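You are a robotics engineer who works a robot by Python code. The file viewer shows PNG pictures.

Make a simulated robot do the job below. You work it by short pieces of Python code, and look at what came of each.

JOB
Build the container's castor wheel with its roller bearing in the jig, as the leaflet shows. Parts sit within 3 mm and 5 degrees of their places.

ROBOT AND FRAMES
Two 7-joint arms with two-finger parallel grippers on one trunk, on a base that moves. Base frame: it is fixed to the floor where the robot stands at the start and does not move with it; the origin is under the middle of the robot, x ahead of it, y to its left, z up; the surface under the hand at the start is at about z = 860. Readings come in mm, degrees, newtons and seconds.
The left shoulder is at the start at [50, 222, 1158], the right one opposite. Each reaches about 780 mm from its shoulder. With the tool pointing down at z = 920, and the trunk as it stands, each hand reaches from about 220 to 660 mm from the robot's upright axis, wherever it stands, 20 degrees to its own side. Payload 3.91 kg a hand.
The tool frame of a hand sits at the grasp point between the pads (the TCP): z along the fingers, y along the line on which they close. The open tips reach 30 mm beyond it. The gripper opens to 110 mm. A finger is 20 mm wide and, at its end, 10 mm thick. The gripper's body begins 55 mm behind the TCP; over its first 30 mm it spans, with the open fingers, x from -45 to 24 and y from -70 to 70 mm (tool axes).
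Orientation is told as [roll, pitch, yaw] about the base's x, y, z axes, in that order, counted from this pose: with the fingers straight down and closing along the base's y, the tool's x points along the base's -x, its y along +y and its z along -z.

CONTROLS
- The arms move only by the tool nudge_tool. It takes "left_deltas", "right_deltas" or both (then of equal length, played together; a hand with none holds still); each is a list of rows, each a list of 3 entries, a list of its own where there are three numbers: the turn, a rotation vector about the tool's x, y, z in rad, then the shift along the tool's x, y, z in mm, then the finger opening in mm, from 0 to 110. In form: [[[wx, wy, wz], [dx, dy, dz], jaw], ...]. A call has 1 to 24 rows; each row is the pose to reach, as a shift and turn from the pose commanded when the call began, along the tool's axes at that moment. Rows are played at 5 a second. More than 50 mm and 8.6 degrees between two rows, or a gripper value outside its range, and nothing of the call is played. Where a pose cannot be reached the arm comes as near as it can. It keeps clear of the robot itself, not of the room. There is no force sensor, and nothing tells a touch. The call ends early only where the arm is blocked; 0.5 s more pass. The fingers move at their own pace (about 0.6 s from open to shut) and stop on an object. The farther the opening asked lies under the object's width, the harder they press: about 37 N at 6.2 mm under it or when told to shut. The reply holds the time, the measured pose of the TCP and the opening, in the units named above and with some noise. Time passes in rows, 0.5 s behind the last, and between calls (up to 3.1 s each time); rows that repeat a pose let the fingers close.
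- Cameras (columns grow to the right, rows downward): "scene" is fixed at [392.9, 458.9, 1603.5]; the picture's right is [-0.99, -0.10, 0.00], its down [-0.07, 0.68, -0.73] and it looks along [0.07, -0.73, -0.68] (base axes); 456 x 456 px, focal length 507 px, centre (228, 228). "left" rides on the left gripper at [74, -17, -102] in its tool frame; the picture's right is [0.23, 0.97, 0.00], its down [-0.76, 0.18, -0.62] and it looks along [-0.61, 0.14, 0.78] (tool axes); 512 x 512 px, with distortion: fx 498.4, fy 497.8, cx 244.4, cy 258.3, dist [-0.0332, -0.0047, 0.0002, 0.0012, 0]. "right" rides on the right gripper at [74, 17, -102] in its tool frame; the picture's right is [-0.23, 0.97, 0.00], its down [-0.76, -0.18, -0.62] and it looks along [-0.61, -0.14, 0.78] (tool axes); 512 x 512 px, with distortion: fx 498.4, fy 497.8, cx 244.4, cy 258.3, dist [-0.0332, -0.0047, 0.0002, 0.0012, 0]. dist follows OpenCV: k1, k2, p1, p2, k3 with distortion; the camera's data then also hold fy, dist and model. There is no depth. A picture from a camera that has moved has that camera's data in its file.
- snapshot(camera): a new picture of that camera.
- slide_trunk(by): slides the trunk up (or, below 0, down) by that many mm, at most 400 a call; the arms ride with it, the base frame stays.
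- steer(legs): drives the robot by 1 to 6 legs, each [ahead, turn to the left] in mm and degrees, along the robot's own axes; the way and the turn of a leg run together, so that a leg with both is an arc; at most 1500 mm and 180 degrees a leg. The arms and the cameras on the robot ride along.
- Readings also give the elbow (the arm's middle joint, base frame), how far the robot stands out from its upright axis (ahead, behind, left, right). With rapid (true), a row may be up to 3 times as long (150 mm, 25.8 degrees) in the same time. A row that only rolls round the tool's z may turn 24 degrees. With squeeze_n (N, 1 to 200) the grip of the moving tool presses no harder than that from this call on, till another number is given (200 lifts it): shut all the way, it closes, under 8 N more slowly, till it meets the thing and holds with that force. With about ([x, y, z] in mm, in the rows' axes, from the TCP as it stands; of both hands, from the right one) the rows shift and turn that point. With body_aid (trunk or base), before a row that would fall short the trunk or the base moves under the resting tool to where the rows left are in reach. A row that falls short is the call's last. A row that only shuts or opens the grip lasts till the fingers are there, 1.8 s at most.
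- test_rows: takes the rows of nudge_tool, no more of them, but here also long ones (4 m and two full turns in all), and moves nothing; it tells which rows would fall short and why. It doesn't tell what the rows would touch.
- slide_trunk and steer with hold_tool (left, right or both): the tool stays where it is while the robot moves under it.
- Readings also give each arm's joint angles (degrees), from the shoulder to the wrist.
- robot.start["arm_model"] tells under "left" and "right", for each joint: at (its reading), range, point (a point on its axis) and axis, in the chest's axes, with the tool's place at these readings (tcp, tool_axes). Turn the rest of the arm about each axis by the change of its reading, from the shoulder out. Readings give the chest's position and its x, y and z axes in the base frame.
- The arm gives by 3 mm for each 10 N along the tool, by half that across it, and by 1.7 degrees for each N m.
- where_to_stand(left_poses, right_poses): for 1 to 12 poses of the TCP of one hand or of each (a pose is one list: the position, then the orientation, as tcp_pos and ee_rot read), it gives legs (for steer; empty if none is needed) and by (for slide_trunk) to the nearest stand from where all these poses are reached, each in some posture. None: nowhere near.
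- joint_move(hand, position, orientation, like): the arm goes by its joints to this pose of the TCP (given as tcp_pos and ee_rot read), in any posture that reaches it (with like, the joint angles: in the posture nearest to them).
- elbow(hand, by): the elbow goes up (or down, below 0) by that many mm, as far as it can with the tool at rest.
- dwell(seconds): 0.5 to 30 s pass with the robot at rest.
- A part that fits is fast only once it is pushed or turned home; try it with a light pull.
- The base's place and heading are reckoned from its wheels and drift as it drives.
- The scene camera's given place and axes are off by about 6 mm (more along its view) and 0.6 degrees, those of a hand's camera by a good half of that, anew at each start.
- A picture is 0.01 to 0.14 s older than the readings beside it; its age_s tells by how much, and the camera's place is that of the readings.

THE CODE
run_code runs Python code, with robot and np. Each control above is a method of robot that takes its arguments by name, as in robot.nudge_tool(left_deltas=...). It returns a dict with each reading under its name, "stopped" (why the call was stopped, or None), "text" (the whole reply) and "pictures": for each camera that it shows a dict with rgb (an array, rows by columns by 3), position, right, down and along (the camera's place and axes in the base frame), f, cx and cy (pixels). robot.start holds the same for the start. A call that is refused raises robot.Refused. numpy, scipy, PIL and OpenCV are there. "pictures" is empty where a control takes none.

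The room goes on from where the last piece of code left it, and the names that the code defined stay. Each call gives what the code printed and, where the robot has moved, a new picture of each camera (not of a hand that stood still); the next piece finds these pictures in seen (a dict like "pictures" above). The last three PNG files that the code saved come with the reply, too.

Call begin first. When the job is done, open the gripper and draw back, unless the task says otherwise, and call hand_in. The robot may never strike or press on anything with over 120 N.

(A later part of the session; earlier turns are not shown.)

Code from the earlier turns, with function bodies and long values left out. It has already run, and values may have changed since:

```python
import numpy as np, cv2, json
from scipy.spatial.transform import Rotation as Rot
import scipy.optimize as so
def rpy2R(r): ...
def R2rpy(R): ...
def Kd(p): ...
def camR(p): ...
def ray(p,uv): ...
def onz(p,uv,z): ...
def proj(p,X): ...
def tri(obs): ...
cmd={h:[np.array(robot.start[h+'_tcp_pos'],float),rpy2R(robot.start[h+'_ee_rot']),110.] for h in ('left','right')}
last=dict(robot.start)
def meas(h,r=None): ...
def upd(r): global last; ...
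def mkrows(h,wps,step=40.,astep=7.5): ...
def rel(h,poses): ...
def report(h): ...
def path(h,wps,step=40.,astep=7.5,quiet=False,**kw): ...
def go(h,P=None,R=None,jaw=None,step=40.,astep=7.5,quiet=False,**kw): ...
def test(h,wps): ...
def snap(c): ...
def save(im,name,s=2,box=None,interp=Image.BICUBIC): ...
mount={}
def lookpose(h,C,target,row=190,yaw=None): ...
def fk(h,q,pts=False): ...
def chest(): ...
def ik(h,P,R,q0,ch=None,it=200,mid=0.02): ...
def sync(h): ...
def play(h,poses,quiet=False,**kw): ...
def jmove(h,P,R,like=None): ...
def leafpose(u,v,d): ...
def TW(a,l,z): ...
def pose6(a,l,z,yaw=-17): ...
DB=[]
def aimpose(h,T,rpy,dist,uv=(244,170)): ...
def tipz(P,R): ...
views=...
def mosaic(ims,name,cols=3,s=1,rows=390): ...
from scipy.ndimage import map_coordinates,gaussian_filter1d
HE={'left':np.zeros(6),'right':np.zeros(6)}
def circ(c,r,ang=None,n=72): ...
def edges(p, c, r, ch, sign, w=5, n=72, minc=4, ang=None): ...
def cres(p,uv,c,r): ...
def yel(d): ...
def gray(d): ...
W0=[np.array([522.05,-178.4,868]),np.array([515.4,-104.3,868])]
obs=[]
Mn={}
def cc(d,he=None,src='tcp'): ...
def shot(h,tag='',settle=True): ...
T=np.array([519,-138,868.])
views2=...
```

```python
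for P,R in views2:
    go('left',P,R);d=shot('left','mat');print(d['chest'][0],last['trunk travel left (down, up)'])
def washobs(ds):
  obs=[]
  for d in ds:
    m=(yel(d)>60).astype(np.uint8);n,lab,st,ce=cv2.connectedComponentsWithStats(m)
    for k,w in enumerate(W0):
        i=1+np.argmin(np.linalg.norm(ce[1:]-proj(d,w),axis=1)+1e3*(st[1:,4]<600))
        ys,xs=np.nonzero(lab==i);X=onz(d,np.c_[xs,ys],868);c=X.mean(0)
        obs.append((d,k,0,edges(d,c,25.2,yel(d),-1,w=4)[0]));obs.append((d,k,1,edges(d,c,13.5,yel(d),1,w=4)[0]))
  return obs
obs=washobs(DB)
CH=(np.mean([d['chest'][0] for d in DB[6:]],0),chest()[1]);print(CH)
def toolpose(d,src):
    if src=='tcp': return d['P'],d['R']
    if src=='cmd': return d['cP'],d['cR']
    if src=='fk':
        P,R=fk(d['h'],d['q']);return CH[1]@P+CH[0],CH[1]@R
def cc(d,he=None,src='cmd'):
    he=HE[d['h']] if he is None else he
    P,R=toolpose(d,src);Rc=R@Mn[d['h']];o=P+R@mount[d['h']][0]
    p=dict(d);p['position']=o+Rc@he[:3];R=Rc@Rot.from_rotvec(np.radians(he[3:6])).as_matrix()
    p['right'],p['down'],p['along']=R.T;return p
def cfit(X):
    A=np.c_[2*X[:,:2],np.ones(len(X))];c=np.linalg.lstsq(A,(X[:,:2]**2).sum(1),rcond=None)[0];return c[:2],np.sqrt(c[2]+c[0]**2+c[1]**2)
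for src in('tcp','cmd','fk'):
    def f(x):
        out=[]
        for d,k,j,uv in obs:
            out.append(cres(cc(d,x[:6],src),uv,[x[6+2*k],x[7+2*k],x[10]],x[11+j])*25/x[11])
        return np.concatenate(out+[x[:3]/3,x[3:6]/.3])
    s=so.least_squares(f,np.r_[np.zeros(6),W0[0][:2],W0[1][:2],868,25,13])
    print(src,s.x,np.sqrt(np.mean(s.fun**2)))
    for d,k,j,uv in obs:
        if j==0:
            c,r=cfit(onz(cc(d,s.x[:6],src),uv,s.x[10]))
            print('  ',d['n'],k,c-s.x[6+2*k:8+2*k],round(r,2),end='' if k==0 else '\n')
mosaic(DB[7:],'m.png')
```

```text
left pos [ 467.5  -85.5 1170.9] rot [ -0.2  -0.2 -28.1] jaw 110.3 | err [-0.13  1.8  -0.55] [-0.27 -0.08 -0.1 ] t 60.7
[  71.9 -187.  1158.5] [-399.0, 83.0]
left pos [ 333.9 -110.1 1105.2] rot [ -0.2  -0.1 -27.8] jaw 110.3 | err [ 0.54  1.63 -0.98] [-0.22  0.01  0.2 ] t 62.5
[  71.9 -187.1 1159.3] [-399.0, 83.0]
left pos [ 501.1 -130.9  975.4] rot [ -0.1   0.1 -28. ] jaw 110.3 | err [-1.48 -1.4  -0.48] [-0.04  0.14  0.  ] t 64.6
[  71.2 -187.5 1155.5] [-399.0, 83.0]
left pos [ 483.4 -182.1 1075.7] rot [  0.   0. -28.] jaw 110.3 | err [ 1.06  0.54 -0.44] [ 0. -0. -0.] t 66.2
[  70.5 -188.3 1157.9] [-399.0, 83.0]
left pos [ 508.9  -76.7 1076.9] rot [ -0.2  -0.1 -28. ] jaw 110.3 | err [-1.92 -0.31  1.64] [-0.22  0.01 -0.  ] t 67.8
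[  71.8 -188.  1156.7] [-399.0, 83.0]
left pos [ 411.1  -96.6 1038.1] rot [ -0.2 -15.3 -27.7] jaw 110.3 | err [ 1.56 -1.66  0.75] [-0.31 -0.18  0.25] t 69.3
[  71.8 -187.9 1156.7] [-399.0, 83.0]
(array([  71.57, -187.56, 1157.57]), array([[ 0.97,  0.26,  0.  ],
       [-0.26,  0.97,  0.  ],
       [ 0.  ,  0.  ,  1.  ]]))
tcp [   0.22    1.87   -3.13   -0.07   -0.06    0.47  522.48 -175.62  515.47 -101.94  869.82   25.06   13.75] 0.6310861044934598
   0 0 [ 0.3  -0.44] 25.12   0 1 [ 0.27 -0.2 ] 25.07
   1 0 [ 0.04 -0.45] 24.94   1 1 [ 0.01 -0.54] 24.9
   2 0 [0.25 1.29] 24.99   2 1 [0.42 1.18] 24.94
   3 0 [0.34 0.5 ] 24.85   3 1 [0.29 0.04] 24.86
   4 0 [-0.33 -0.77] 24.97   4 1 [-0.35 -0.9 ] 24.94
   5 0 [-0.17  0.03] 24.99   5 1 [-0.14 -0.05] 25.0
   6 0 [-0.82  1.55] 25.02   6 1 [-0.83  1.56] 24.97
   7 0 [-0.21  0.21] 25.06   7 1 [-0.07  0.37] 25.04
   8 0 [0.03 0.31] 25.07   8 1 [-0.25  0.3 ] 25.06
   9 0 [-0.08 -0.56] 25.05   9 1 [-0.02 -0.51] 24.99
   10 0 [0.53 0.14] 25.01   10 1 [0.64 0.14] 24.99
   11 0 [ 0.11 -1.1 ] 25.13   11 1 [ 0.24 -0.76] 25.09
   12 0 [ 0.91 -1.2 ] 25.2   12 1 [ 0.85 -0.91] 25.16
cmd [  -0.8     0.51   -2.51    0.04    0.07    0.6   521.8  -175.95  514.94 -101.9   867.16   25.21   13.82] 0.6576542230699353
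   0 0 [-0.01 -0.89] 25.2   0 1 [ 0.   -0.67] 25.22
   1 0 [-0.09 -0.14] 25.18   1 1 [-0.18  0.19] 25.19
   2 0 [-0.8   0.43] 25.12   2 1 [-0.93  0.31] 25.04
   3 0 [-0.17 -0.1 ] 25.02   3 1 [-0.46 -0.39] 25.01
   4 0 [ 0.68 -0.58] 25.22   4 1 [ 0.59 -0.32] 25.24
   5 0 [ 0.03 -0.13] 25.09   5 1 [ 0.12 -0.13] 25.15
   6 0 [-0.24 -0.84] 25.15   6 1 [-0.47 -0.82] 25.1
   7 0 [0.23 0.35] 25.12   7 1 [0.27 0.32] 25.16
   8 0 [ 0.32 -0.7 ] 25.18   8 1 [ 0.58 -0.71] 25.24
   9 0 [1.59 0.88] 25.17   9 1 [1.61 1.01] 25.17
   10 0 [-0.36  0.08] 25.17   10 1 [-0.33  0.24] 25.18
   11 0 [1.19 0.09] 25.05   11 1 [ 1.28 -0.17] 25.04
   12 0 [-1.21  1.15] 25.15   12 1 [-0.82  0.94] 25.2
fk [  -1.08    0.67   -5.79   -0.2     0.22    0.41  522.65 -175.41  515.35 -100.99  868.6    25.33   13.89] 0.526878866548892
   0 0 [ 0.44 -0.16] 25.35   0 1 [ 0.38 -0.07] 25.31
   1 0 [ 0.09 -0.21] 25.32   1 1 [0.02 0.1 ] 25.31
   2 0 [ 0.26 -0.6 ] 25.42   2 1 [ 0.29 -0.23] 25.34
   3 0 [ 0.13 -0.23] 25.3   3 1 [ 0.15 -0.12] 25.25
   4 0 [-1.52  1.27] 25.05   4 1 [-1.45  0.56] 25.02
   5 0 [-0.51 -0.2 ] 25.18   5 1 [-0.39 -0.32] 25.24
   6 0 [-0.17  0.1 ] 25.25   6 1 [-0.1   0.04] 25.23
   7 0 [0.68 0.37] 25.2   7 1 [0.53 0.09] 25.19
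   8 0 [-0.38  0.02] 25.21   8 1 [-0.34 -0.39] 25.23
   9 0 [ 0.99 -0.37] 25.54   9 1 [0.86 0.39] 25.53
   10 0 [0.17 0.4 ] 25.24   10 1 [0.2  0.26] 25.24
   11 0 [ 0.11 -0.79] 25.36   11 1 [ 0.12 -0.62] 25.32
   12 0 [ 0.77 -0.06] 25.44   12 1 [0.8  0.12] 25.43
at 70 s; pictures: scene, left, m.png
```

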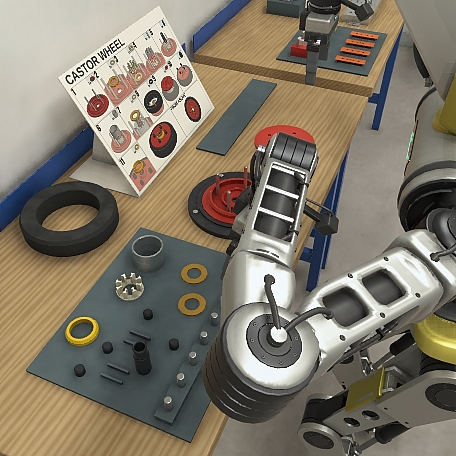

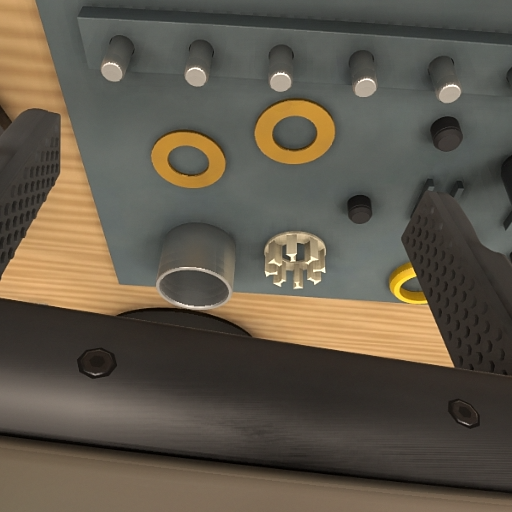

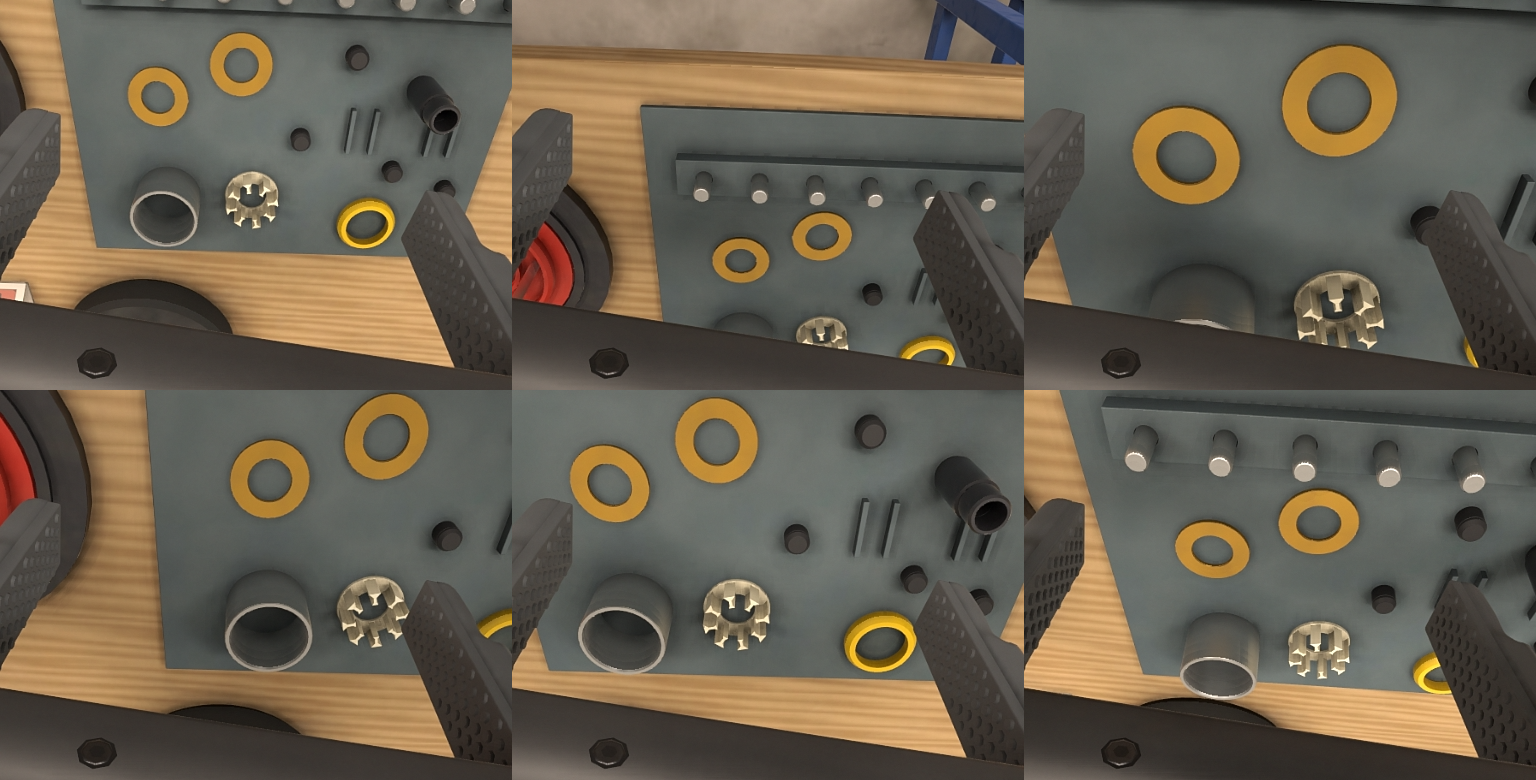

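```python
def toolpose(d,src='avg'):
    if src=='tcp': return d['P'],d['R']
    if src=='cmd': return d['cP'],d['cR']
    if src=='fk':
        P,R=fk(d['h'],d['q']);return CH[1]@P+CH[0],CH[1]@R
    if 'avg' not in d:
        L=[toolpose(d,s) for s in('tcp','cmd','fk')]
        d['avg']=(np.mean([l[0] for l in L],0),Rot.from_matrix([l[1] for l in L]).mean().as_matrix())
    return d['avg']
def cc(d,he=None,src='avg',dp=None):
    he=HE[d['h']] if he is None else he
    P,R=toolpose(d,src)
    if dp is not None: P=P+dp[:3];R=Rot.from_rotvec(np.radians(dp[3:6])).as_matrix()@R
    Rc=R@Mn[d['h']];o=P+R@mount[d['h']][0]
    p=dict(d);p['position']=o+Rc@he[:3];Rc=Rc@Rot.from_rotvec(np.radians(he[3:6])).as_matrix()
    p['right'],p['down'],p['along']=Rc.T;p['tP']=P;p['tR']=R;return p
src='avg';s=so.least_squares(f,np.r_[np.zeros(6),W0[0][:2],W0[1][:2],868,25,13]);print(s.x,np.sqrt(np.mean(s.fun**2)));HE['left']=s.x[:6].copy()
print(np.mean([toolpose(d,'fk')[0]-d['P'] for d in DB],0),np.mean([d['cP']-d['P'] for d in DB],0))
J=np.array([463,-396,885.])
views3=[aimpose('left',J,r,d,uv) for r,d,uv in[([0,0,-28],330,(244,160)),([0,0,-28],260,(244,160)),([0,0,-75],270,(244,160)),([0,0,-120],270,(244,160)),([0,0,-165],270,(244,160)),([0,0,20],270,(244,160))]]
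for P,R in views3: print(P,tipz(P,R))
print(cmd['right'][0])
t=test('left',views3)
```

```text
[  -0.55    0.96   -3.68   -0.08    0.08    0.49  522.33 -175.65  515.27 -101.63  868.53   25.16   13.8 ] 0.3243640355468538
[ 0.68  0.47 -0.14] [-0.1  -0.41  0.31]
[ 389.61 -376.43 1075.97] 1045.9716396216377
[ 420.73 -384.77 1013.83] 983.8261403079571
[ 440.23 -353.36 1022.7 ] 992.7040687813399
[ 477.05 -349.75 1022.7 ] 992.7040687813399
[ 505.64 -373.23 1022.7 ] 992.7040687813399
[ 422.51 -422.4  1022.7 ] 992.7040687813399
[ 305.5 -590.9 1119.1]
left hand would fall short: row 6 (row 6: the arm would meet the robot's body; short by 1.0 mm and 4.0 degrees; another posture of the arm reaches the last pose; with body_aid the robot looks for a place from which the rows are in reach)
at 70 s; pictures: scene
```

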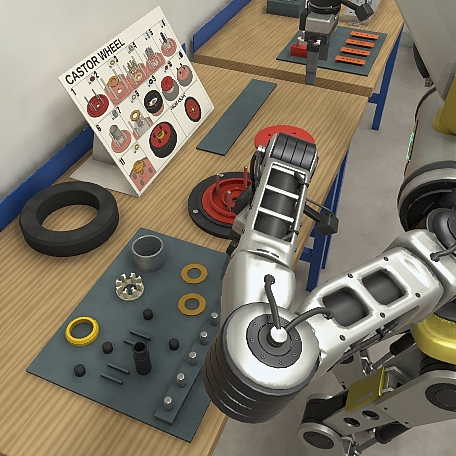

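```python
go('right',[260,-680,1120],rpy2R([0,0,-15]))
views3=[views3[i] for i in(0,5,1,2,3,4)]
t=test('left',views3)
n0=len(DB)
if 'every' in t['text']:
  for P,R in views3:
    go('left',P,R);d=shot('left','jig');print(d['q'],last['left_elbow'])
mosaic(DB[n0:],'m.png')
```

```text
right pos [ 262.1 -680.8 1119.9] rot [  0.2   0.2 -15.2] jaw 109.9 | err [ 2.1 -0.8 -0.1] [ 0.25  0.14 -0.2 ] t 70.8
every row is in reach
left pos [ 388.8 -375.1 1076.8] rot [  0.1   0.2 -27.9] jaw 110.3 | err [-0.81  1.33  0.83] [0.18 0.13 0.1 ] t 72.8
[109.1  -3.  -89.1  85.4 109.  -91.3  75.6] [436.3, -90.8, 1254.8]
left pos [ 422.2 -421.1 1024.2] rot [ 0.   0.4 20. ] jaw 110.3 | err [-0.31  1.3   1.5 ] [-0.14  0.38 -0.  ] t 75.1
[105.2 -11.3 -97.5  69.7 107.9 -85.3 114. ] [425.9, -133.0, 1230.1]
left pos [ 420.4 -384.8 1014.1] rot [  0.    0.3 -28.1] jaw 110.3 | err [-0.33 -0.03  0.27] [ 0.14  0.26 -0.1 ] t 77.4
[102.2  -3.8 -95.2  80.9 103.3 -86.2  70.6] [443.5, -96.3, 1219.0]
left pos [ 440.7 -353.5 1022.4] rot [ -0.3  -0.2 -75.2] jaw 110.3 | err [ 0.47 -0.14 -0.3 ] [-0.27  0.24 -0.2 ] t 79.7
[101.4   3.1 -93.   85.9 101.8 -88.3  22.1] [457.6, -65.9, 1213.7]
left pos [ 478.4 -350.6 1022.8] rot [  -0.1   -0.1 -120.2] jaw 110.3 | err [ 1.35 -0.85  0.1 ] [-0.04  0.14 -0.2 ] t 81.7
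[ 98.9   3.7 -91.   79.3  98.9 -91.1 -29.5] [461.3, -60.9, 1201.6]
left pos [ 505.5 -374.  1022.3] rot [  -0.1   -0.1 -165. ] jaw 110.3 | err [-0.14 -0.77 -0.4 ] [ 0.07  0.12 -0.  ] t 83.9
[ 97.6  -1.9 -89.8  66.5  97.1 -93.  -81.6] [453.1, -89.0, 1197.8]
at 84 s; pictures: scene, right, left, m.png
```

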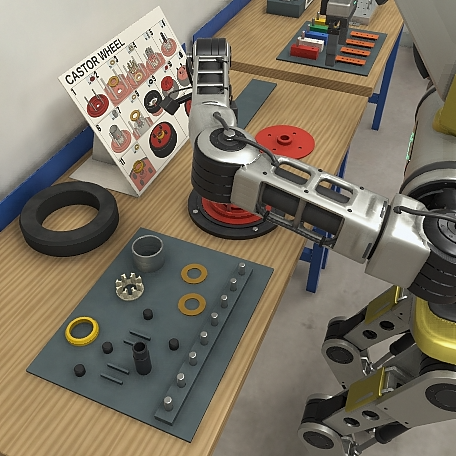

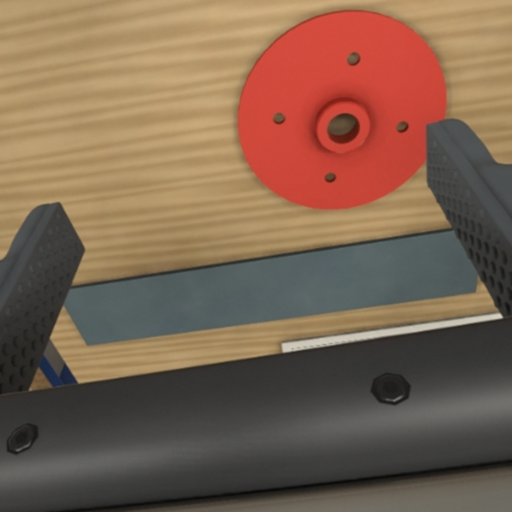

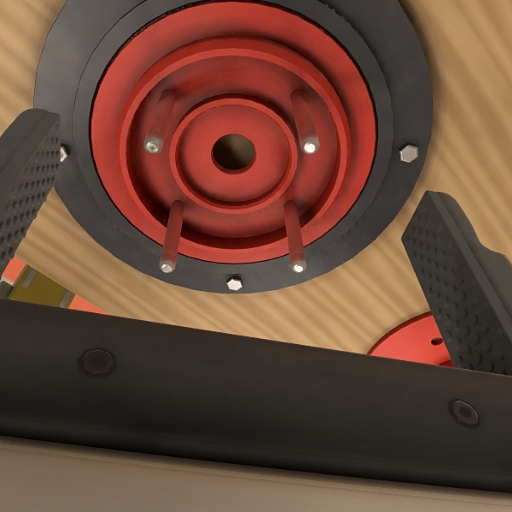

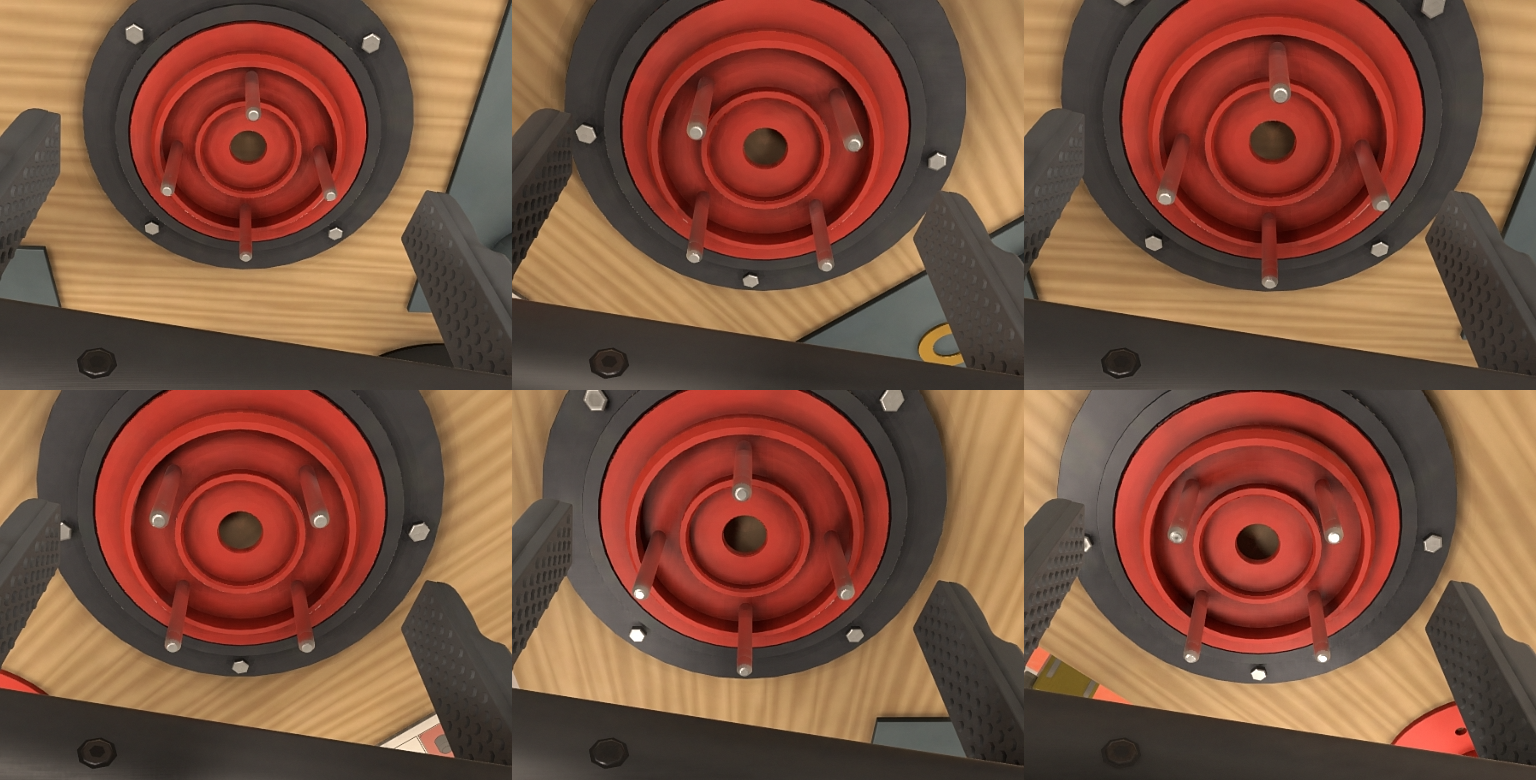

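```python
JV=DB[13:19]
def blob(d,uv,r=6,thr=0.6,ch=None):
    f=d['rgb'].astype(float).min(2) if ch is None else ch
    u,v=uv
    for it in range(3):
        x0,y0=int(round(u)),int(round(v))
        if min(x0,y0)<r or max(x0,y0)>511-r: return None
        w=f[y0-r:y0+r+1,x0-r:x0+r+1];yy,xx=np.mgrid[y0-r:y0+r+1,x0-r:x0+r+1]
        m=np.hypot(xx-u,yy-v)<=r;lo=np.percentile(w[m],10);hi=np.percentile(w[m],92)
        g=np.clip((w-lo)/(hi-lo+1e-6)-thr+.15,0,.3)*m
        u,v=(g*xx).sum()/g.sum(),(g*yy).sum()/g.sum()
    return np.array([u,v])
init={'s0':[(0,(253,114)),(2,(256,94))],'s1':[(0,(331,196)),(2,(358,203))],'s2':[(0,(246,257)),(2,(245,282))],'s3':[(0,(167,190)),(2,(141,198))]}
PT={}
X0={'s0':onz(cc(JV[0]),(253,114),930)}
for z in(920,930,940): print(z,[onz(cc(JV[0]),uv,z)[:2] for uv in[(253,114),(331,196),(246,257),(167,190)]],[onz(cc(JV[4]),uv,z)[:2] for uv in[(128,203),(229,102),(336,203),(232,280)]])
save(JV[2]['rgb'][0:310,80:420],'a.png',4);save(JV[5]['rgb'][0:310,60:400],'b.png',4)
```

```text
920 [array([ 420.5 , -378.54]), array([ 484.02, -345.51]), array([ 516.47, -408.29]), array([ 453.35, -441.1 ])] [array([ 407.84, -385.22]), array([ 471.27, -351.53]), array([ 505.61, -415.85]), array([ 441.09, -448.5 ])]
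930 [array([ 416.46, -377.68]), array([ 477.56, -345.91]), array([ 508.77, -406.3 ]), array([ 448.06, -437.86])] [array([ 412.28, -379.95]), array([ 472.66, -347.89]), array([ 505.35, -409.11]), array([ 443.94, -440.19])]
940 [array([ 412.41, -376.82]), array([ 471.09, -346.3 ]), array([ 501.07, -404.31]), array([ 442.76, -434.62])] [array([ 416.72, -374.69]), array([ 474.06, -344.25]), array([ 505.09, -402.38]), array([ 446.78, -431.89])]
at 84 s; pictures: a.png, b.png
```

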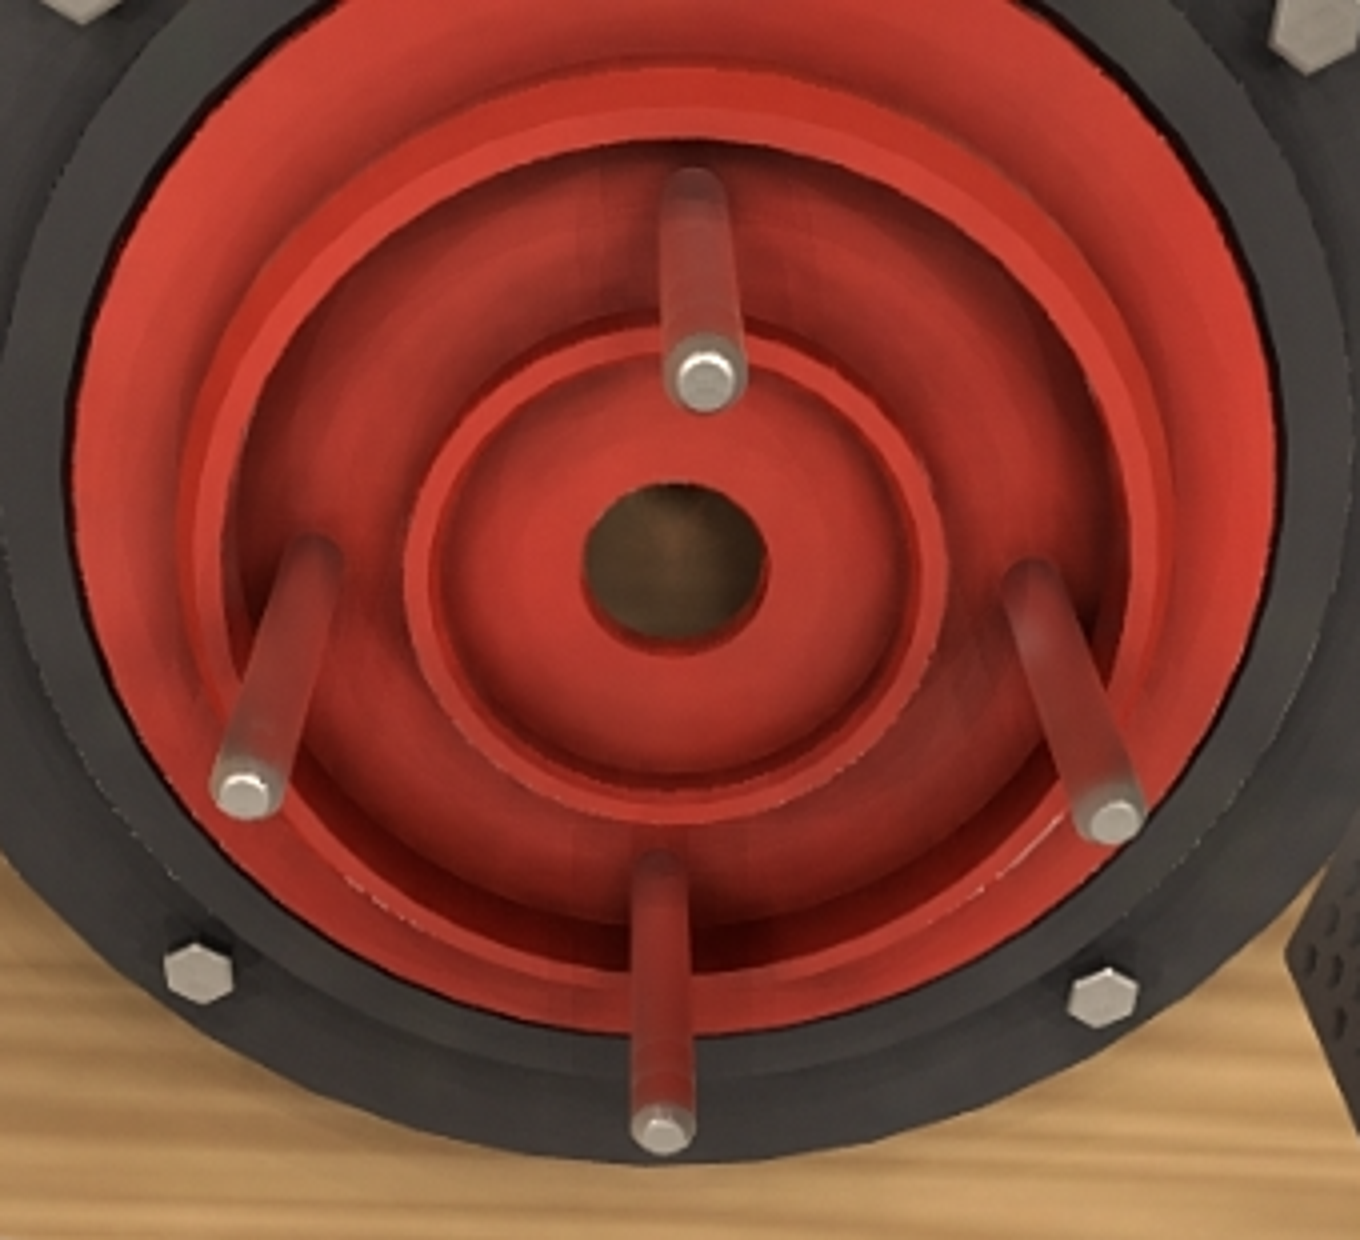

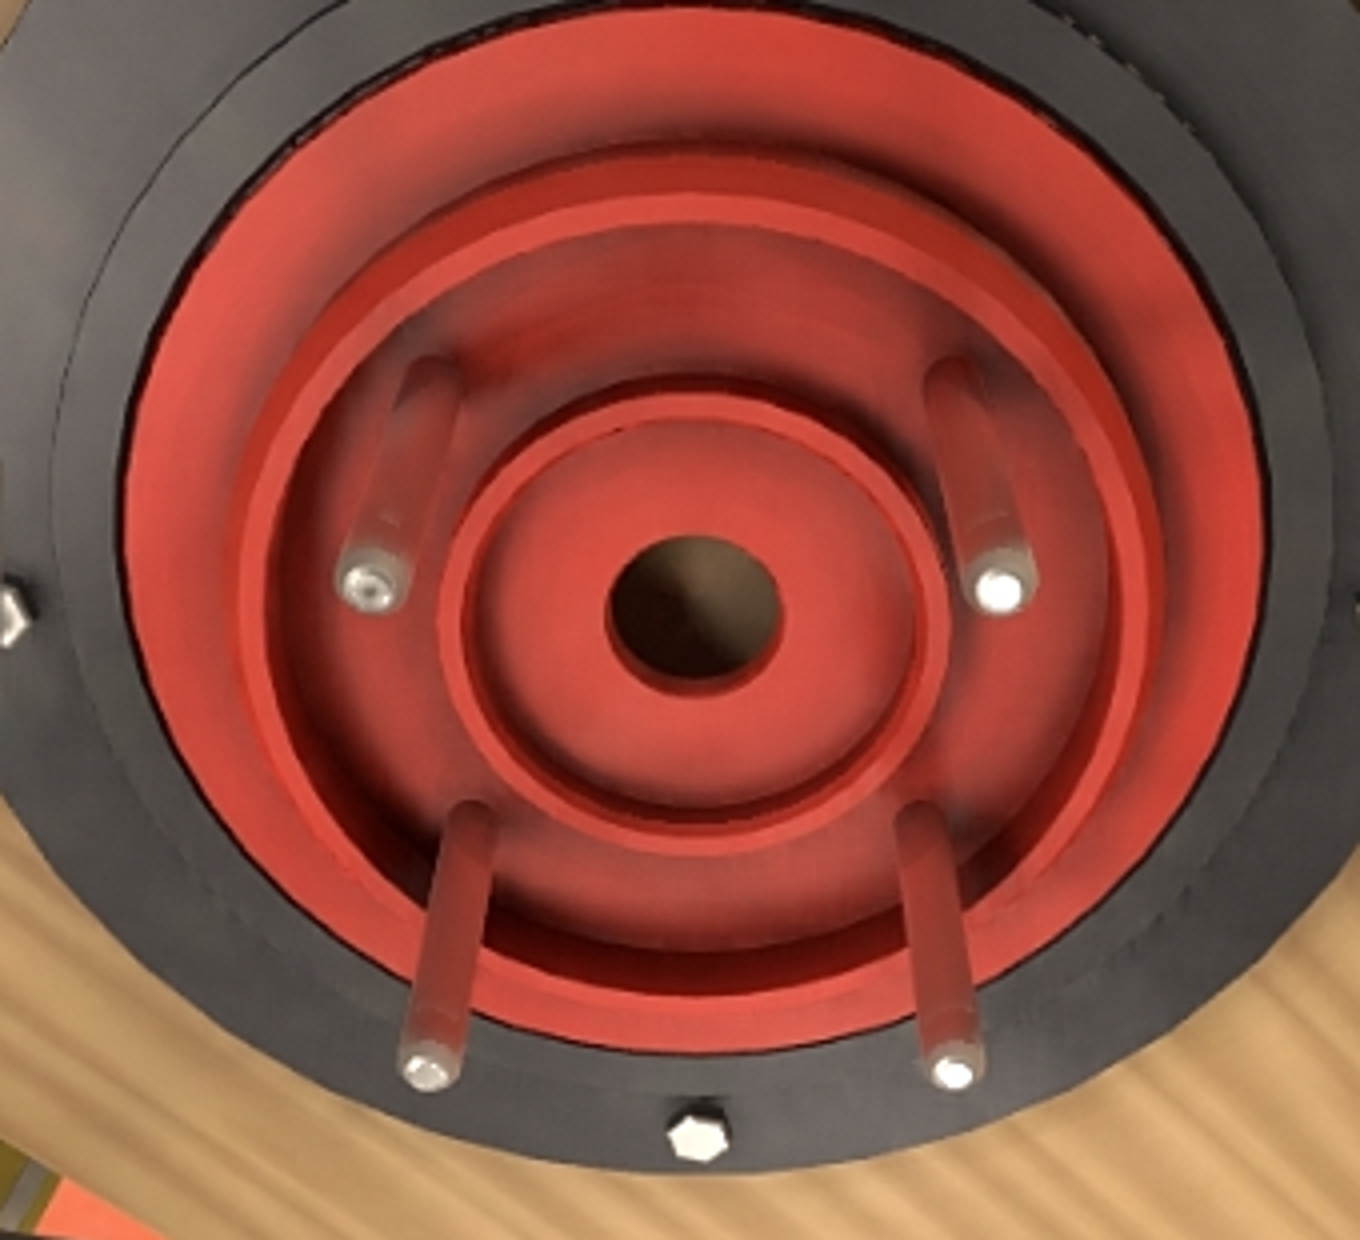

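```python
PT={'s0':[414.5,-377.6,934.5],'s1':[474,-346.2,934.5],'s2':[505.3,-405.7,934.5],'s3':[445.4,-436.4,934.5]}
for i,uv in enumerate([(135,34),(371,43),(335,233),(152,228)]): PT['b%d'%i]=onz(cc(JV[0]),uv,876)
PT={k:np.array(v,float) for k,v in PT.items()}
def occl(d,uv,margin=4):
    # fingers and body at the picture's opening, from geometry
    p=cc(d);m=np.zeros((512,512),np.uint8);w=max(d['jaw'],0)/2
    for sg in(-1,1):
        pts=[[x,sg*y,z] for z,t,hw in((31,11,11),(0,16,12),(-35,22,14)) for x in(-hw,hw) for y in(w-1,w+t)]
        cv2.fillConvexPoly(m,cv2.convexHull(proj(p,p['tP']+np.array(pts)@p['tR'].T).astype(np.int32)),1)
    poly=[[0,297],[512,374],[512,512],[0,512]] if d['h']=='left' else [[0,392],[512,315],[512,512],[0,512]]
    cv2.fillConvexPoly(m,np.array(poly,np.int32),1);m=cv2.dilate(m,np.ones((2*margin+1,)*2,np.uint8))
    if uv is None: return m
    uv=np.array(uv).reshape(-1,2);return m[np.clip(uv[:,1].round().astype(int),0,511),np.clip(uv[:,0].round().astype(int),0,511)]>0
def pobs(d,names,p=None):
    p=p or cc(d);o={}
    for k in names:
        u=proj(p,PT[k]);dist=np.linalg.norm(PT[k]-p['position'])
        if occl(d,u,8)[0]:continue
        b=blob(d,u,r=int(round((4.2 if k[0]=='s' else 7.5)*498/dist)))
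        if b is not None:o[k]=b
    return o
PO=[pobs(d,PT) for d in JV]
for k in PT:
    X,res=tri([(cc(d),o[k]) for d,o in zip(JV,PO) if k in o]);PT[k]=X;print(k,X,res)
JC=np.mean([PT['s%d'%i] for i in range(4)],0);print(JC,np.mean([PT['b%d'%i] for i in range(4)],0))
# radial profile at several assumed heights
def rect(d,c,z,R,s=6,p=None):
    p=p or cc(d);n=int(2*R*s);g=(np.arange(n)-(n-1)/2)/s
    X=np.stack([c[0]-g[:,None]+0*g[None],c[1]-g[None]+0*g[:,None],np.full((n,n),z)],-1)  # up=+x, left=+y
    uv=proj(p,X.reshape(-1,3)).reshape(n,n,2).astype(np.float32)
    return cv2.remap(d['rgb'],uv[...,0],uv[...,1],cv2.INTER_CUBIC)
def red(d): return d['rgb'][...,0].astype(float)
best={}
for z in np.arange(868,900,1.):
    prof=[]
    for d in JV:
        p=cc(d);rr=np.arange(5,92,.25);a=np.linspace(0,6.283,120,endpoint=False)
        X=np.stack([JC[0]+rr[:,None]*np.cos(a),JC[1]+rr[:,None]*np.sin(a),np.full((len(rr),120),z)],-1)
        uv=proj(p,X.reshape(-1,3));v=map_coordinates(red(d),[uv[:,1],uv[:,0]],order=1,cval=np.nan).reshape(len(rr),120)
        prof.append(np.nanmean(np.gradient(v,axis=0),1))
    best[z]=np.mean(prof,0)
M=np.array(list(best.values()));zs=list(best)
from scipy.ndimage import maximum_filter
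A=np.abs(M);pk=np.argwhere((A==maximum_filter(A,(7,7)))&(A>1.2))
for i,j in pk[np.argsort(pk[:,1])]: print('z',zs[i],'r',rr[j],round(M[i,j],1))
```

```text
s0 [ 413.74 -377.51  935.48] [array([-0.9, -1.4]), array([0.2, 0.9]), array([-0. ,  0.6]), array([0.9, 0.3]), array([-0.1,  0.5]), array([-0.2, -0.3])]
s1 [ 472.89 -346.69  935.68] [array([-0.6, -1.1]), array([0.4, 0.6]), array([-0.2,  0.3]), array([ 0.9, -0.1]), array([0.5, 0.7]), array([-0.2, -0.1])]
s2 [ 504.02 -405.92  935.41] [array([-0.6, -0.9]), array([0.7, 0.4]), array([0.5, 0.8]), array([0.3, 0.2]), array([-1.1,  1.1]), array([ 0.7, -1.5])]
s3 [ 444.96 -436.64  935.42] [array([-0.6, -1. ]), array([0.6, 0.7]), array([0.2, 0.6]), array([0.7, 0.2]), array([-0.9,  0.8]), array([ 0.5, -0.9])]
b0 [ 372.25 -436.69  876.16] [array([ 0.1, -0.1]), array([-0. ,  0.2]), array([ 0. , -0.1])]
b1 [ 413.78 -304.19  874.62] [array([-0.3, -0.8]), array([-0.3,  0.8])]
b2 [ 545.87 -346.18  875.67] [array([-0.5, -0.4]), array([ 0.4, -0.3]), array([0.2, 0.5]), array([0.7, 0.3])]
b3 [ 504.46 -478.74  875.47] [array([-0.4, -0.5]), array([0.4, 0.2]), array([0.7, 0.4]), array([-0.6,  0.3]), array([ 0.1, -0.3])]
[ 458.91 -391.69  935.5 ] [ 459.09 -391.45  875.48]
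z 891.0 r 5.0 3.9
z 886.0 r 7.75 4.2
z 884.0 r 9.0 4.2
z 877.0 r 12.5 17.8
z 899.0 r 21.75 3.1
z 896.0 r 24.25 1.3
z 882.0 r 27.5 -3.6
z 871.0 r 30.75 -3.2
z 884.0 r 31.5 9.1
z 874.0 r 31.75 -3.2
z 875.0 r 34.25 2.7
z 884.0 r 34.75 -12.3
z 871.0 r 37.0 2.5
z 868.0 r 44.5 -1.4
z 899.0 r 49.75 2.3
z 868.0 r 52.0 1.6
z 884.0 r 52.25 -2.5
z 889.0 r 57.0 16.6
z 889.0 r 60.5 -4.5
z 871.0 r 60.75 -1.7
z 877.0 r 62.0 -1.3
z 897.0 r 62.25 -3.5
z 884.0 r 63.5 -5.3
z 893.0 r 65.25 -3.9
z 877.0 r 65.75 2.8
z 885.0 r 67.0 2.0
z 868.0 r 72.25 2.2
z 877.0 r 78.0 -24.3
z 899.0 r 85.25 2.2
z 898.0 r 86.25 2.1
z 877.0 r 87.5 -3.0
z 894.0 r 89.75 2.3
z 892.0 r 91.75 2.6
at 84 s; pictures: none, as the robot has not moved
```

```python
CI={'hole':[12.5,877,1],'wall':[34.75,884,-1],'spig':[57,889,1],'flange':[78,877,-1]}
JXY=JC[:2].copy()
def studmask(p,uv):
    bad=np.zeros(len(uv),bool)
    for i in range(4):
        a=proj(p,PT['s%d'%i]);b=proj(p,np.r_[PT['s%d'%i][:2],877]);t=np.clip((uv-a)@(b-a)/((b-a)@(b-a)),0,1)
        bad|=np.linalg.norm(uv-a-t[:,None]*(b-a),axis=1)<6.5*498/np.linalg.norm(PT['s%d'%i]-p['position'])
    return bad
def cobs(d,names,p=None,w=3,extra=None):
    p=p or cc(d);o={}
    for k in names:
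        r,z,sg=CI[k];uv,a=edges(p,np.r_[JXY,z],r,red(d),sg,w=w,n=90 if r>20 else 40)
        if len(uv)==0: continue
        ok=~occl(d,uv)&~studmask(p,uv)
        if extra is not None: ok&=~extra(p,uv)
        if ok.sum()>4:o[k]=uv[ok]
    return o
CO=[cobs(d,CI) for d in JV];pn=list(PT);cn=list(CI)
def fj(x):
    out=[];P=x[:24].reshape(8,3);c=x[24:26];C=x[26:34].reshape(4,2);D=x[34:].reshape(-1,6)
    for d,po,co,dp in zip(JV,PO,CO,D):
        p=cc(d,dp=dp)
        for k,uv in po.items(): out.append((proj(p,P[pn.index(k)])-uv)/.3)
        for k,uv in co.items(): r,z=C[cn.index(k)];out.append(cres(p,uv,[c[0],c[1],z],r)/.4)
        out+= [dp[:3]/.5,dp[3:]/.1]
    return np.concatenate(out)
s=so.least_squares(fj,np.r_[np.concatenate([PT[k] for k in pn]),JXY,np.concatenate([CI[k][:2] for k in cn]),np.zeros(36)],loss='soft_l1')
x=s.x;print(x[:24].reshape(8,3),x[24:26],x[26:34].reshape(4,2),x[34:].reshape(-1,6),np.sqrt(np.mean(s.fun**2)),sep='\n')
for i,k in enumerate(pn):PT[k]=x[3*i:3*i+3].copy()
JXY=x[24:26].copy()
for i,k in enumerate(cn):CI[k][:2]=x[26+2*i:28+2*i]
print([(round(np.hypot(*(PT[k][:2]-JXY)),2),round(np.degrees(np.arctan2(*(PT[k][:2]-JXY)[::-1])),2)) for k in pn])
save(DB[10]['rgb'][160:300,90:330],'a.png',6);save(DB[11]['rgb'][20:290,240:512],'b.png',5)
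```

```text
[[ 413.66 -377.51  935.6 ]
 [ 472.85 -346.74  935.79]
 [ 503.97 -405.93  935.5 ]
 [ 444.87 -436.62  935.58]
 [ 371.75 -436.97  875.84]
 [ 413.33 -304.59  875.5 ]
 [ 545.88 -346.16  875.74]
 [ 504.37 -478.78  875.61]]
[ 458.91 -391.71]
[[ 12.38 877.19]
 [ 34.77 884.16]
 [ 57.07 889.14]
 [ 77.93 876.88]]
[[-0.82 -0.22 -0.43 -0.02 -0.1   0.01]
 [ 0.24  0.39 -0.1   0.    0.03 -0.01]
 [ 0.11 -0.16  0.15  0.08 -0.03  0.04]
 [ 0.15  0.19  0.21 -0.04 -0.06  0.  ]
 [-0.25 -0.37  0.    0.01  0.03 -0.1 ]
 [ 0.2   0.17  0.09 -0.03  0.04  0.03]]
0.33155944354248157
[(np.float64(47.43), np.float64(162.58)), (np.float64(47.08), np.float64(72.78)), (np.float64(47.25), np.float64(-17.51)), (np.float64(47.05), np.float64(-107.37)), (np.float64(98.21), np.float64(-152.56)), (np.float64(98.33), np.float64(117.62)), (np.float64(98.17), np.float64(27.65)), (np.float64(98.22), np.float64(-62.43))]
at 84 s; pictures: a.png, b.png
```

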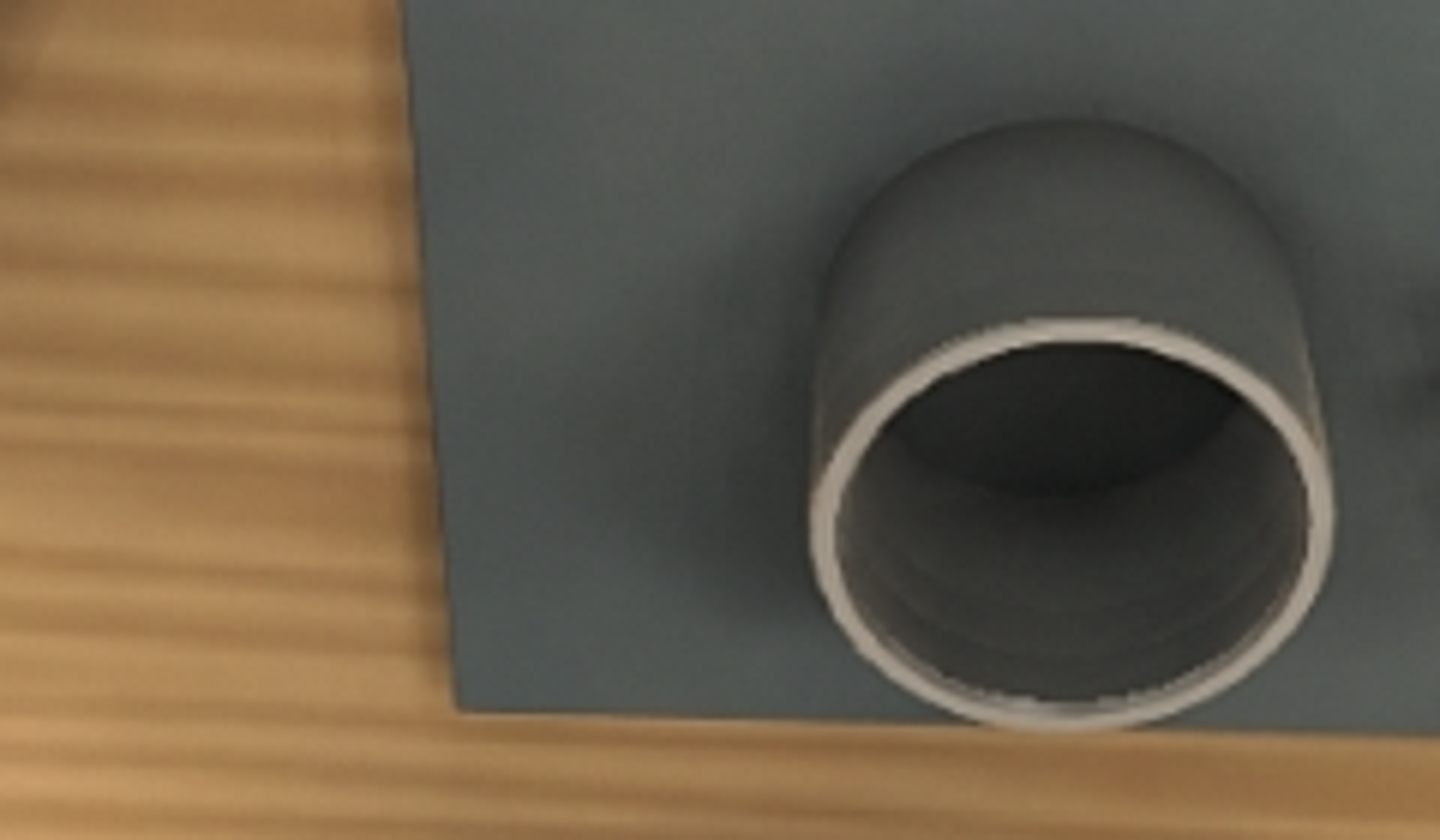

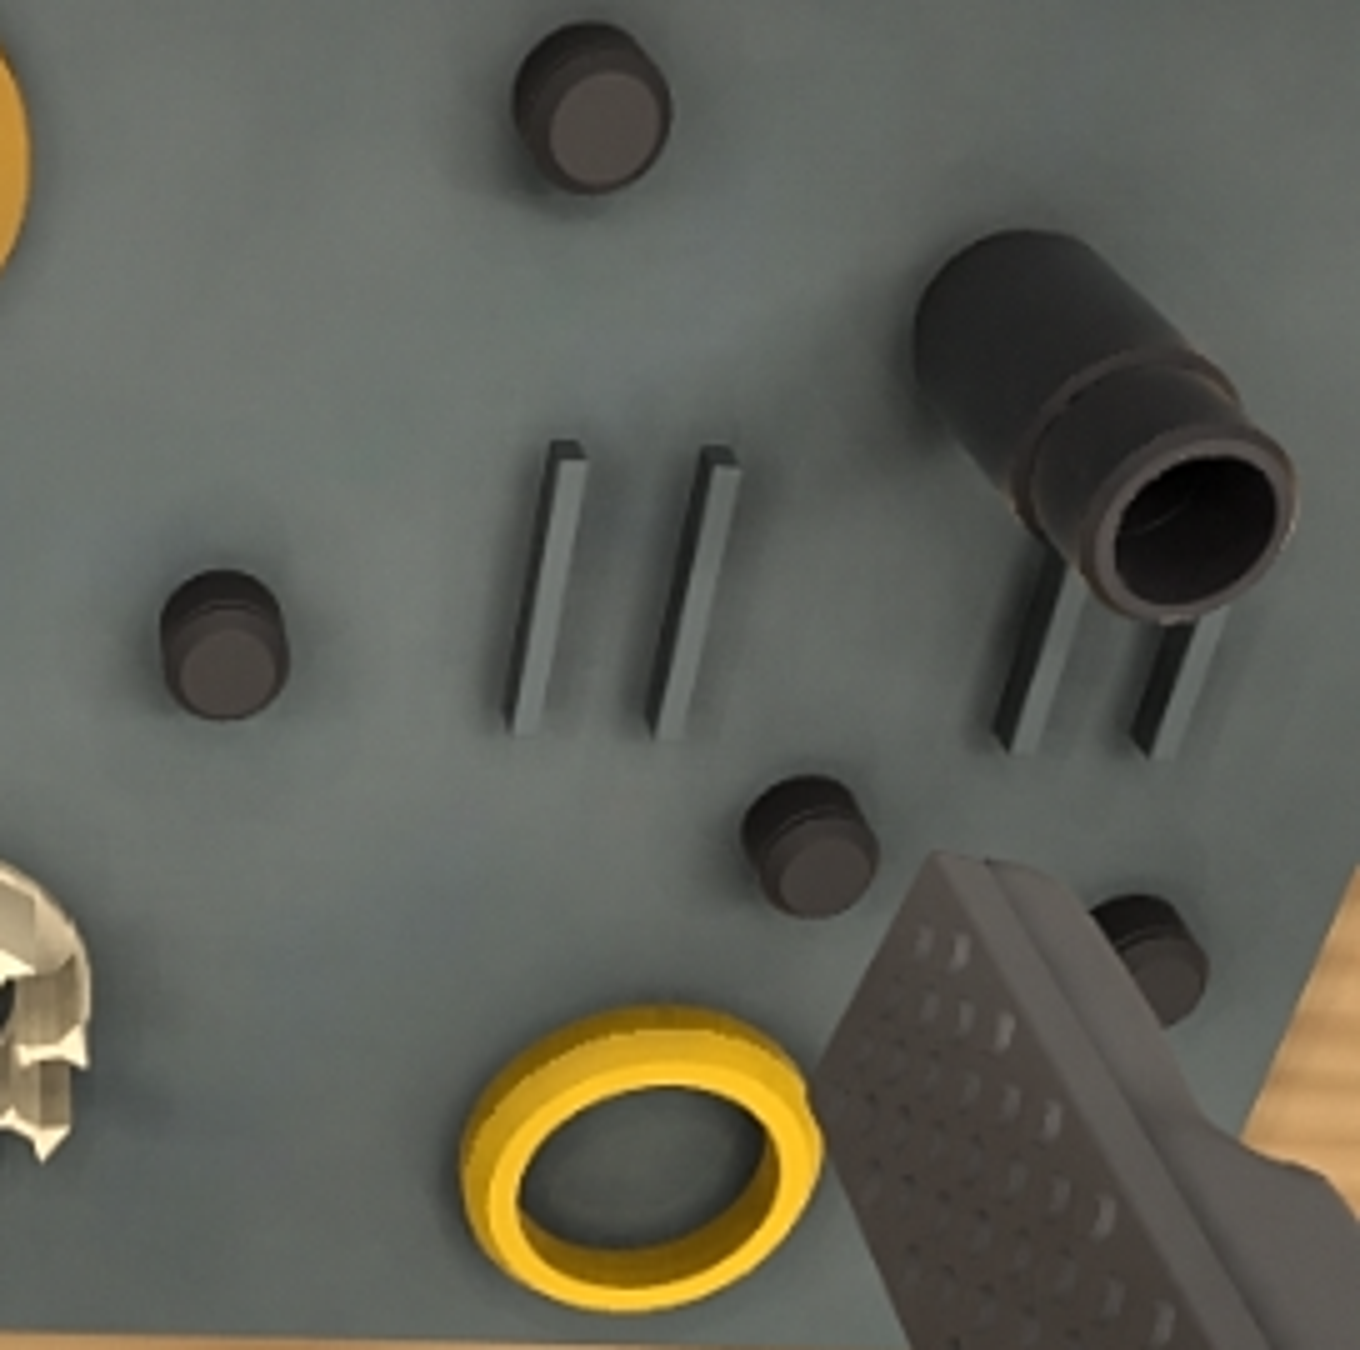

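```python
d7,d11,d10,d12,d8=[DB[i] for i in(7,11,10,12,8)]
def T2(*a):
    X,r=tri([(cc(d),np.array(uv,float)) for d,uv in a]);print(X,r);return X
SLt=T2((d7,(446,119)),(d11,(478,125)))
RAt=T2((d7,(165,218)),(d11,(110,249)),(d10,(268,247)),(d12,(195,287)))
for uv in[(357,58),(300,141),(392,173),(446,192)]: print('cap',onz(cc(d7),uv,882))
print('ring',onz(cc(d7),(365,225),877),'cage',onz(cc(d7),(252,197),870))
for a,b in zip([(114,72),(196,76),(280,82),(365,88),(449,93)],[(190,194),(248,196),(305,198),(363,200),(420,202)]): T2((d12,a),(d8,b))
```

```text
[581.14  42.62 916.35] [array([-0.3,  0.9]), array([ 0.4, -1.2])]
[ 614.49 -199.55  907.87] [array([-1.2, -0. ]), array([1.3, 0.2]), array([ 0.7, -0.1]), array([-0.3, -0. ])]
cap [529.58 -12.31 882.  ]
cap [586.33 -68.34 882.  ]
cap [638.17   5.12 882.  ]
cap [671.13  51.76 882.  ]
ring [692.46 -24.36 877.  ] cage [ 636.87 -123.69  870.  ]
[ 431.56 -177.51  899.69] [array([-0.1, -0.6]), array([0.1, 0.4])]
[ 442.4  -136.94  902.32] [array([-0. , -0.1]), array([0., 0.])]
[456.84 -97.65 899.6 ] [array([-0.1, -0.6]), array([0.1, 0.4])]
[468.1  -57.05 902.  ] [array([-0.3, -0.7]), array([0.3, 0.5])]
[477.83 -17.71 905.51] [array([-0.3, -0.2]), array([0.2, 0.1])]
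at 84 s; pictures: none, as the robot has not moved
```

```python
V=[aimpose('left',T,r,d,uv) for T,r,d,uv in[
 ([630,-160,885],[0,5,-70],245,(244,160)),
 ([630,-160,885],[0,-15,-28],250,(244,200)),
 ([625,-10,880],[0,5,-28],290,(244,150)),
 ([590,30,895],[0,-30,-20],260,(244,250)),
 ([625,-10,880],[0,5,-100],290,(244,150)),
 ([625,-10,880],[0,5,40],290,(244,150)),
 ([492,20,895],[0,15,-28],290,(244,130)),
 ([450,-115,895],[0,15,-28],290,(244,130)),
 ([450,-115,895],[0,0,-100],290,(244,150)),
 ([492,20,895],[0,0,-100],290,(244,150)),
 ]]
for P,R in V: print(P,tipz(P,R))
go('left',[480,-250,1040],rpy2R([0,0,-70]))
t=test('left',V)
```

```text
[ 613.35 -138.75 1003.2 ] 972.4383881669822
[ 552.18 -133.07  977.35] 945.7860603839403
[ 586.54   -3.03 1041.84] 1011.0851046612373
[469.14  53.98 944.73] 913.7497111626901
[ 619.74   28.73 1041.84] 1011.0851046612373
[ 604.13  -43.05 1041.84] 1011.0851046612373
[ 489.27   10.54 1062.87] 1031.3047765209105
[ 447.27 -124.46 1062.87] 1031.3047765209105
[ 447.17  -62.51 1052.98] 1022.9815538789244
[ 489.17   72.49 1052.98] 1022.9815538789244
left pos [ 481.  -249.1 1040.5] rot [ -0.3  -0.2 -69.6] jaw 110.3 | err [1.  0.9 0.5] [-0.29  0.21  0.4 ] t 87.3
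every row is in reach
at 87 s; pictures: scene, left
```

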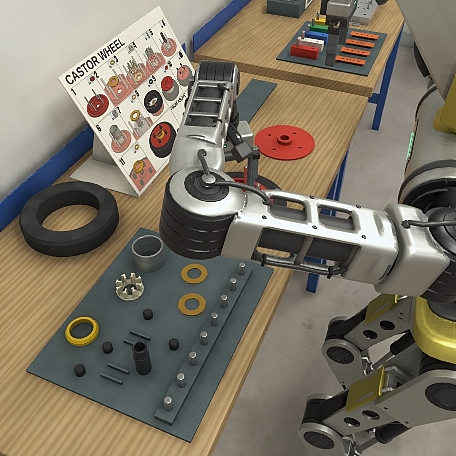

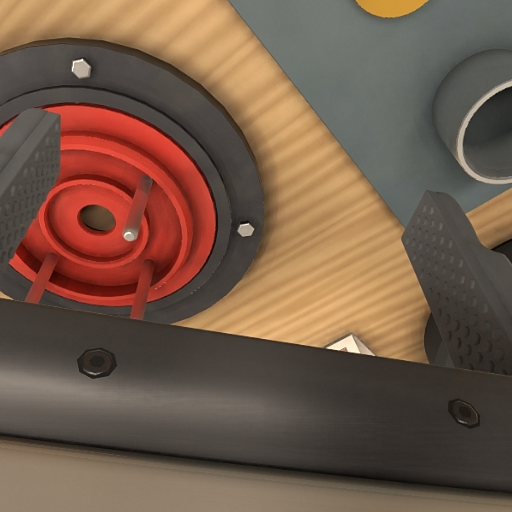

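```python
V[3]=aimpose('left',[590,30,905],[0,-25,-20],300,(244,240));print(V[3][0],tipz(*V[3]))
t=test('left',V);n0=len(DB)
if 'every' in t['text'] and tipz(*V[3])>950:
  for P,R in V:
    go('left',P,R,quiet=True);d=shot('left','mat2');print(d['n'],d['q'],last['left_elbow'])
mosaic(DB[n0:n0+6],'m.png');mosaic(DB[n0+6:],'m2.png',2)
```

```text
[441.84  59.22 989.08] 957.6683118966625
left hand would fall short: row 4 (row 4: joint 4 at its end (1 is at the shoulder); short by 14.0 mm and 2.0 degrees; another posture of the arm reaches the last pose; with body_aid the robot looks for a place from which the rows are in reach)
Traceback (most recent call last):
  File "code31", line 7, in <module>
    mosaic(DB[n0:n0+6],'m.png');mosaic(DB[n0+6:],'m2.png',2)
    ~~~~~~^^^^^^^^^^^^^^^^^^^^^
  File "code19", line 6, in mosaic
    save(np.vstack([np.hstack(ims[i:i+cols]) for i in range(0,len(ims),cols)]),name,s)
         ~~~~~~~~~^^^^^^^^^^^^^^^^^^^^^^^^^^^^^^^^^^^^^^^^^^^^^^^^^^^^^^^^^^^^
ValueError: need at least one array to concatenate
at 87 s; pictures: scene
```

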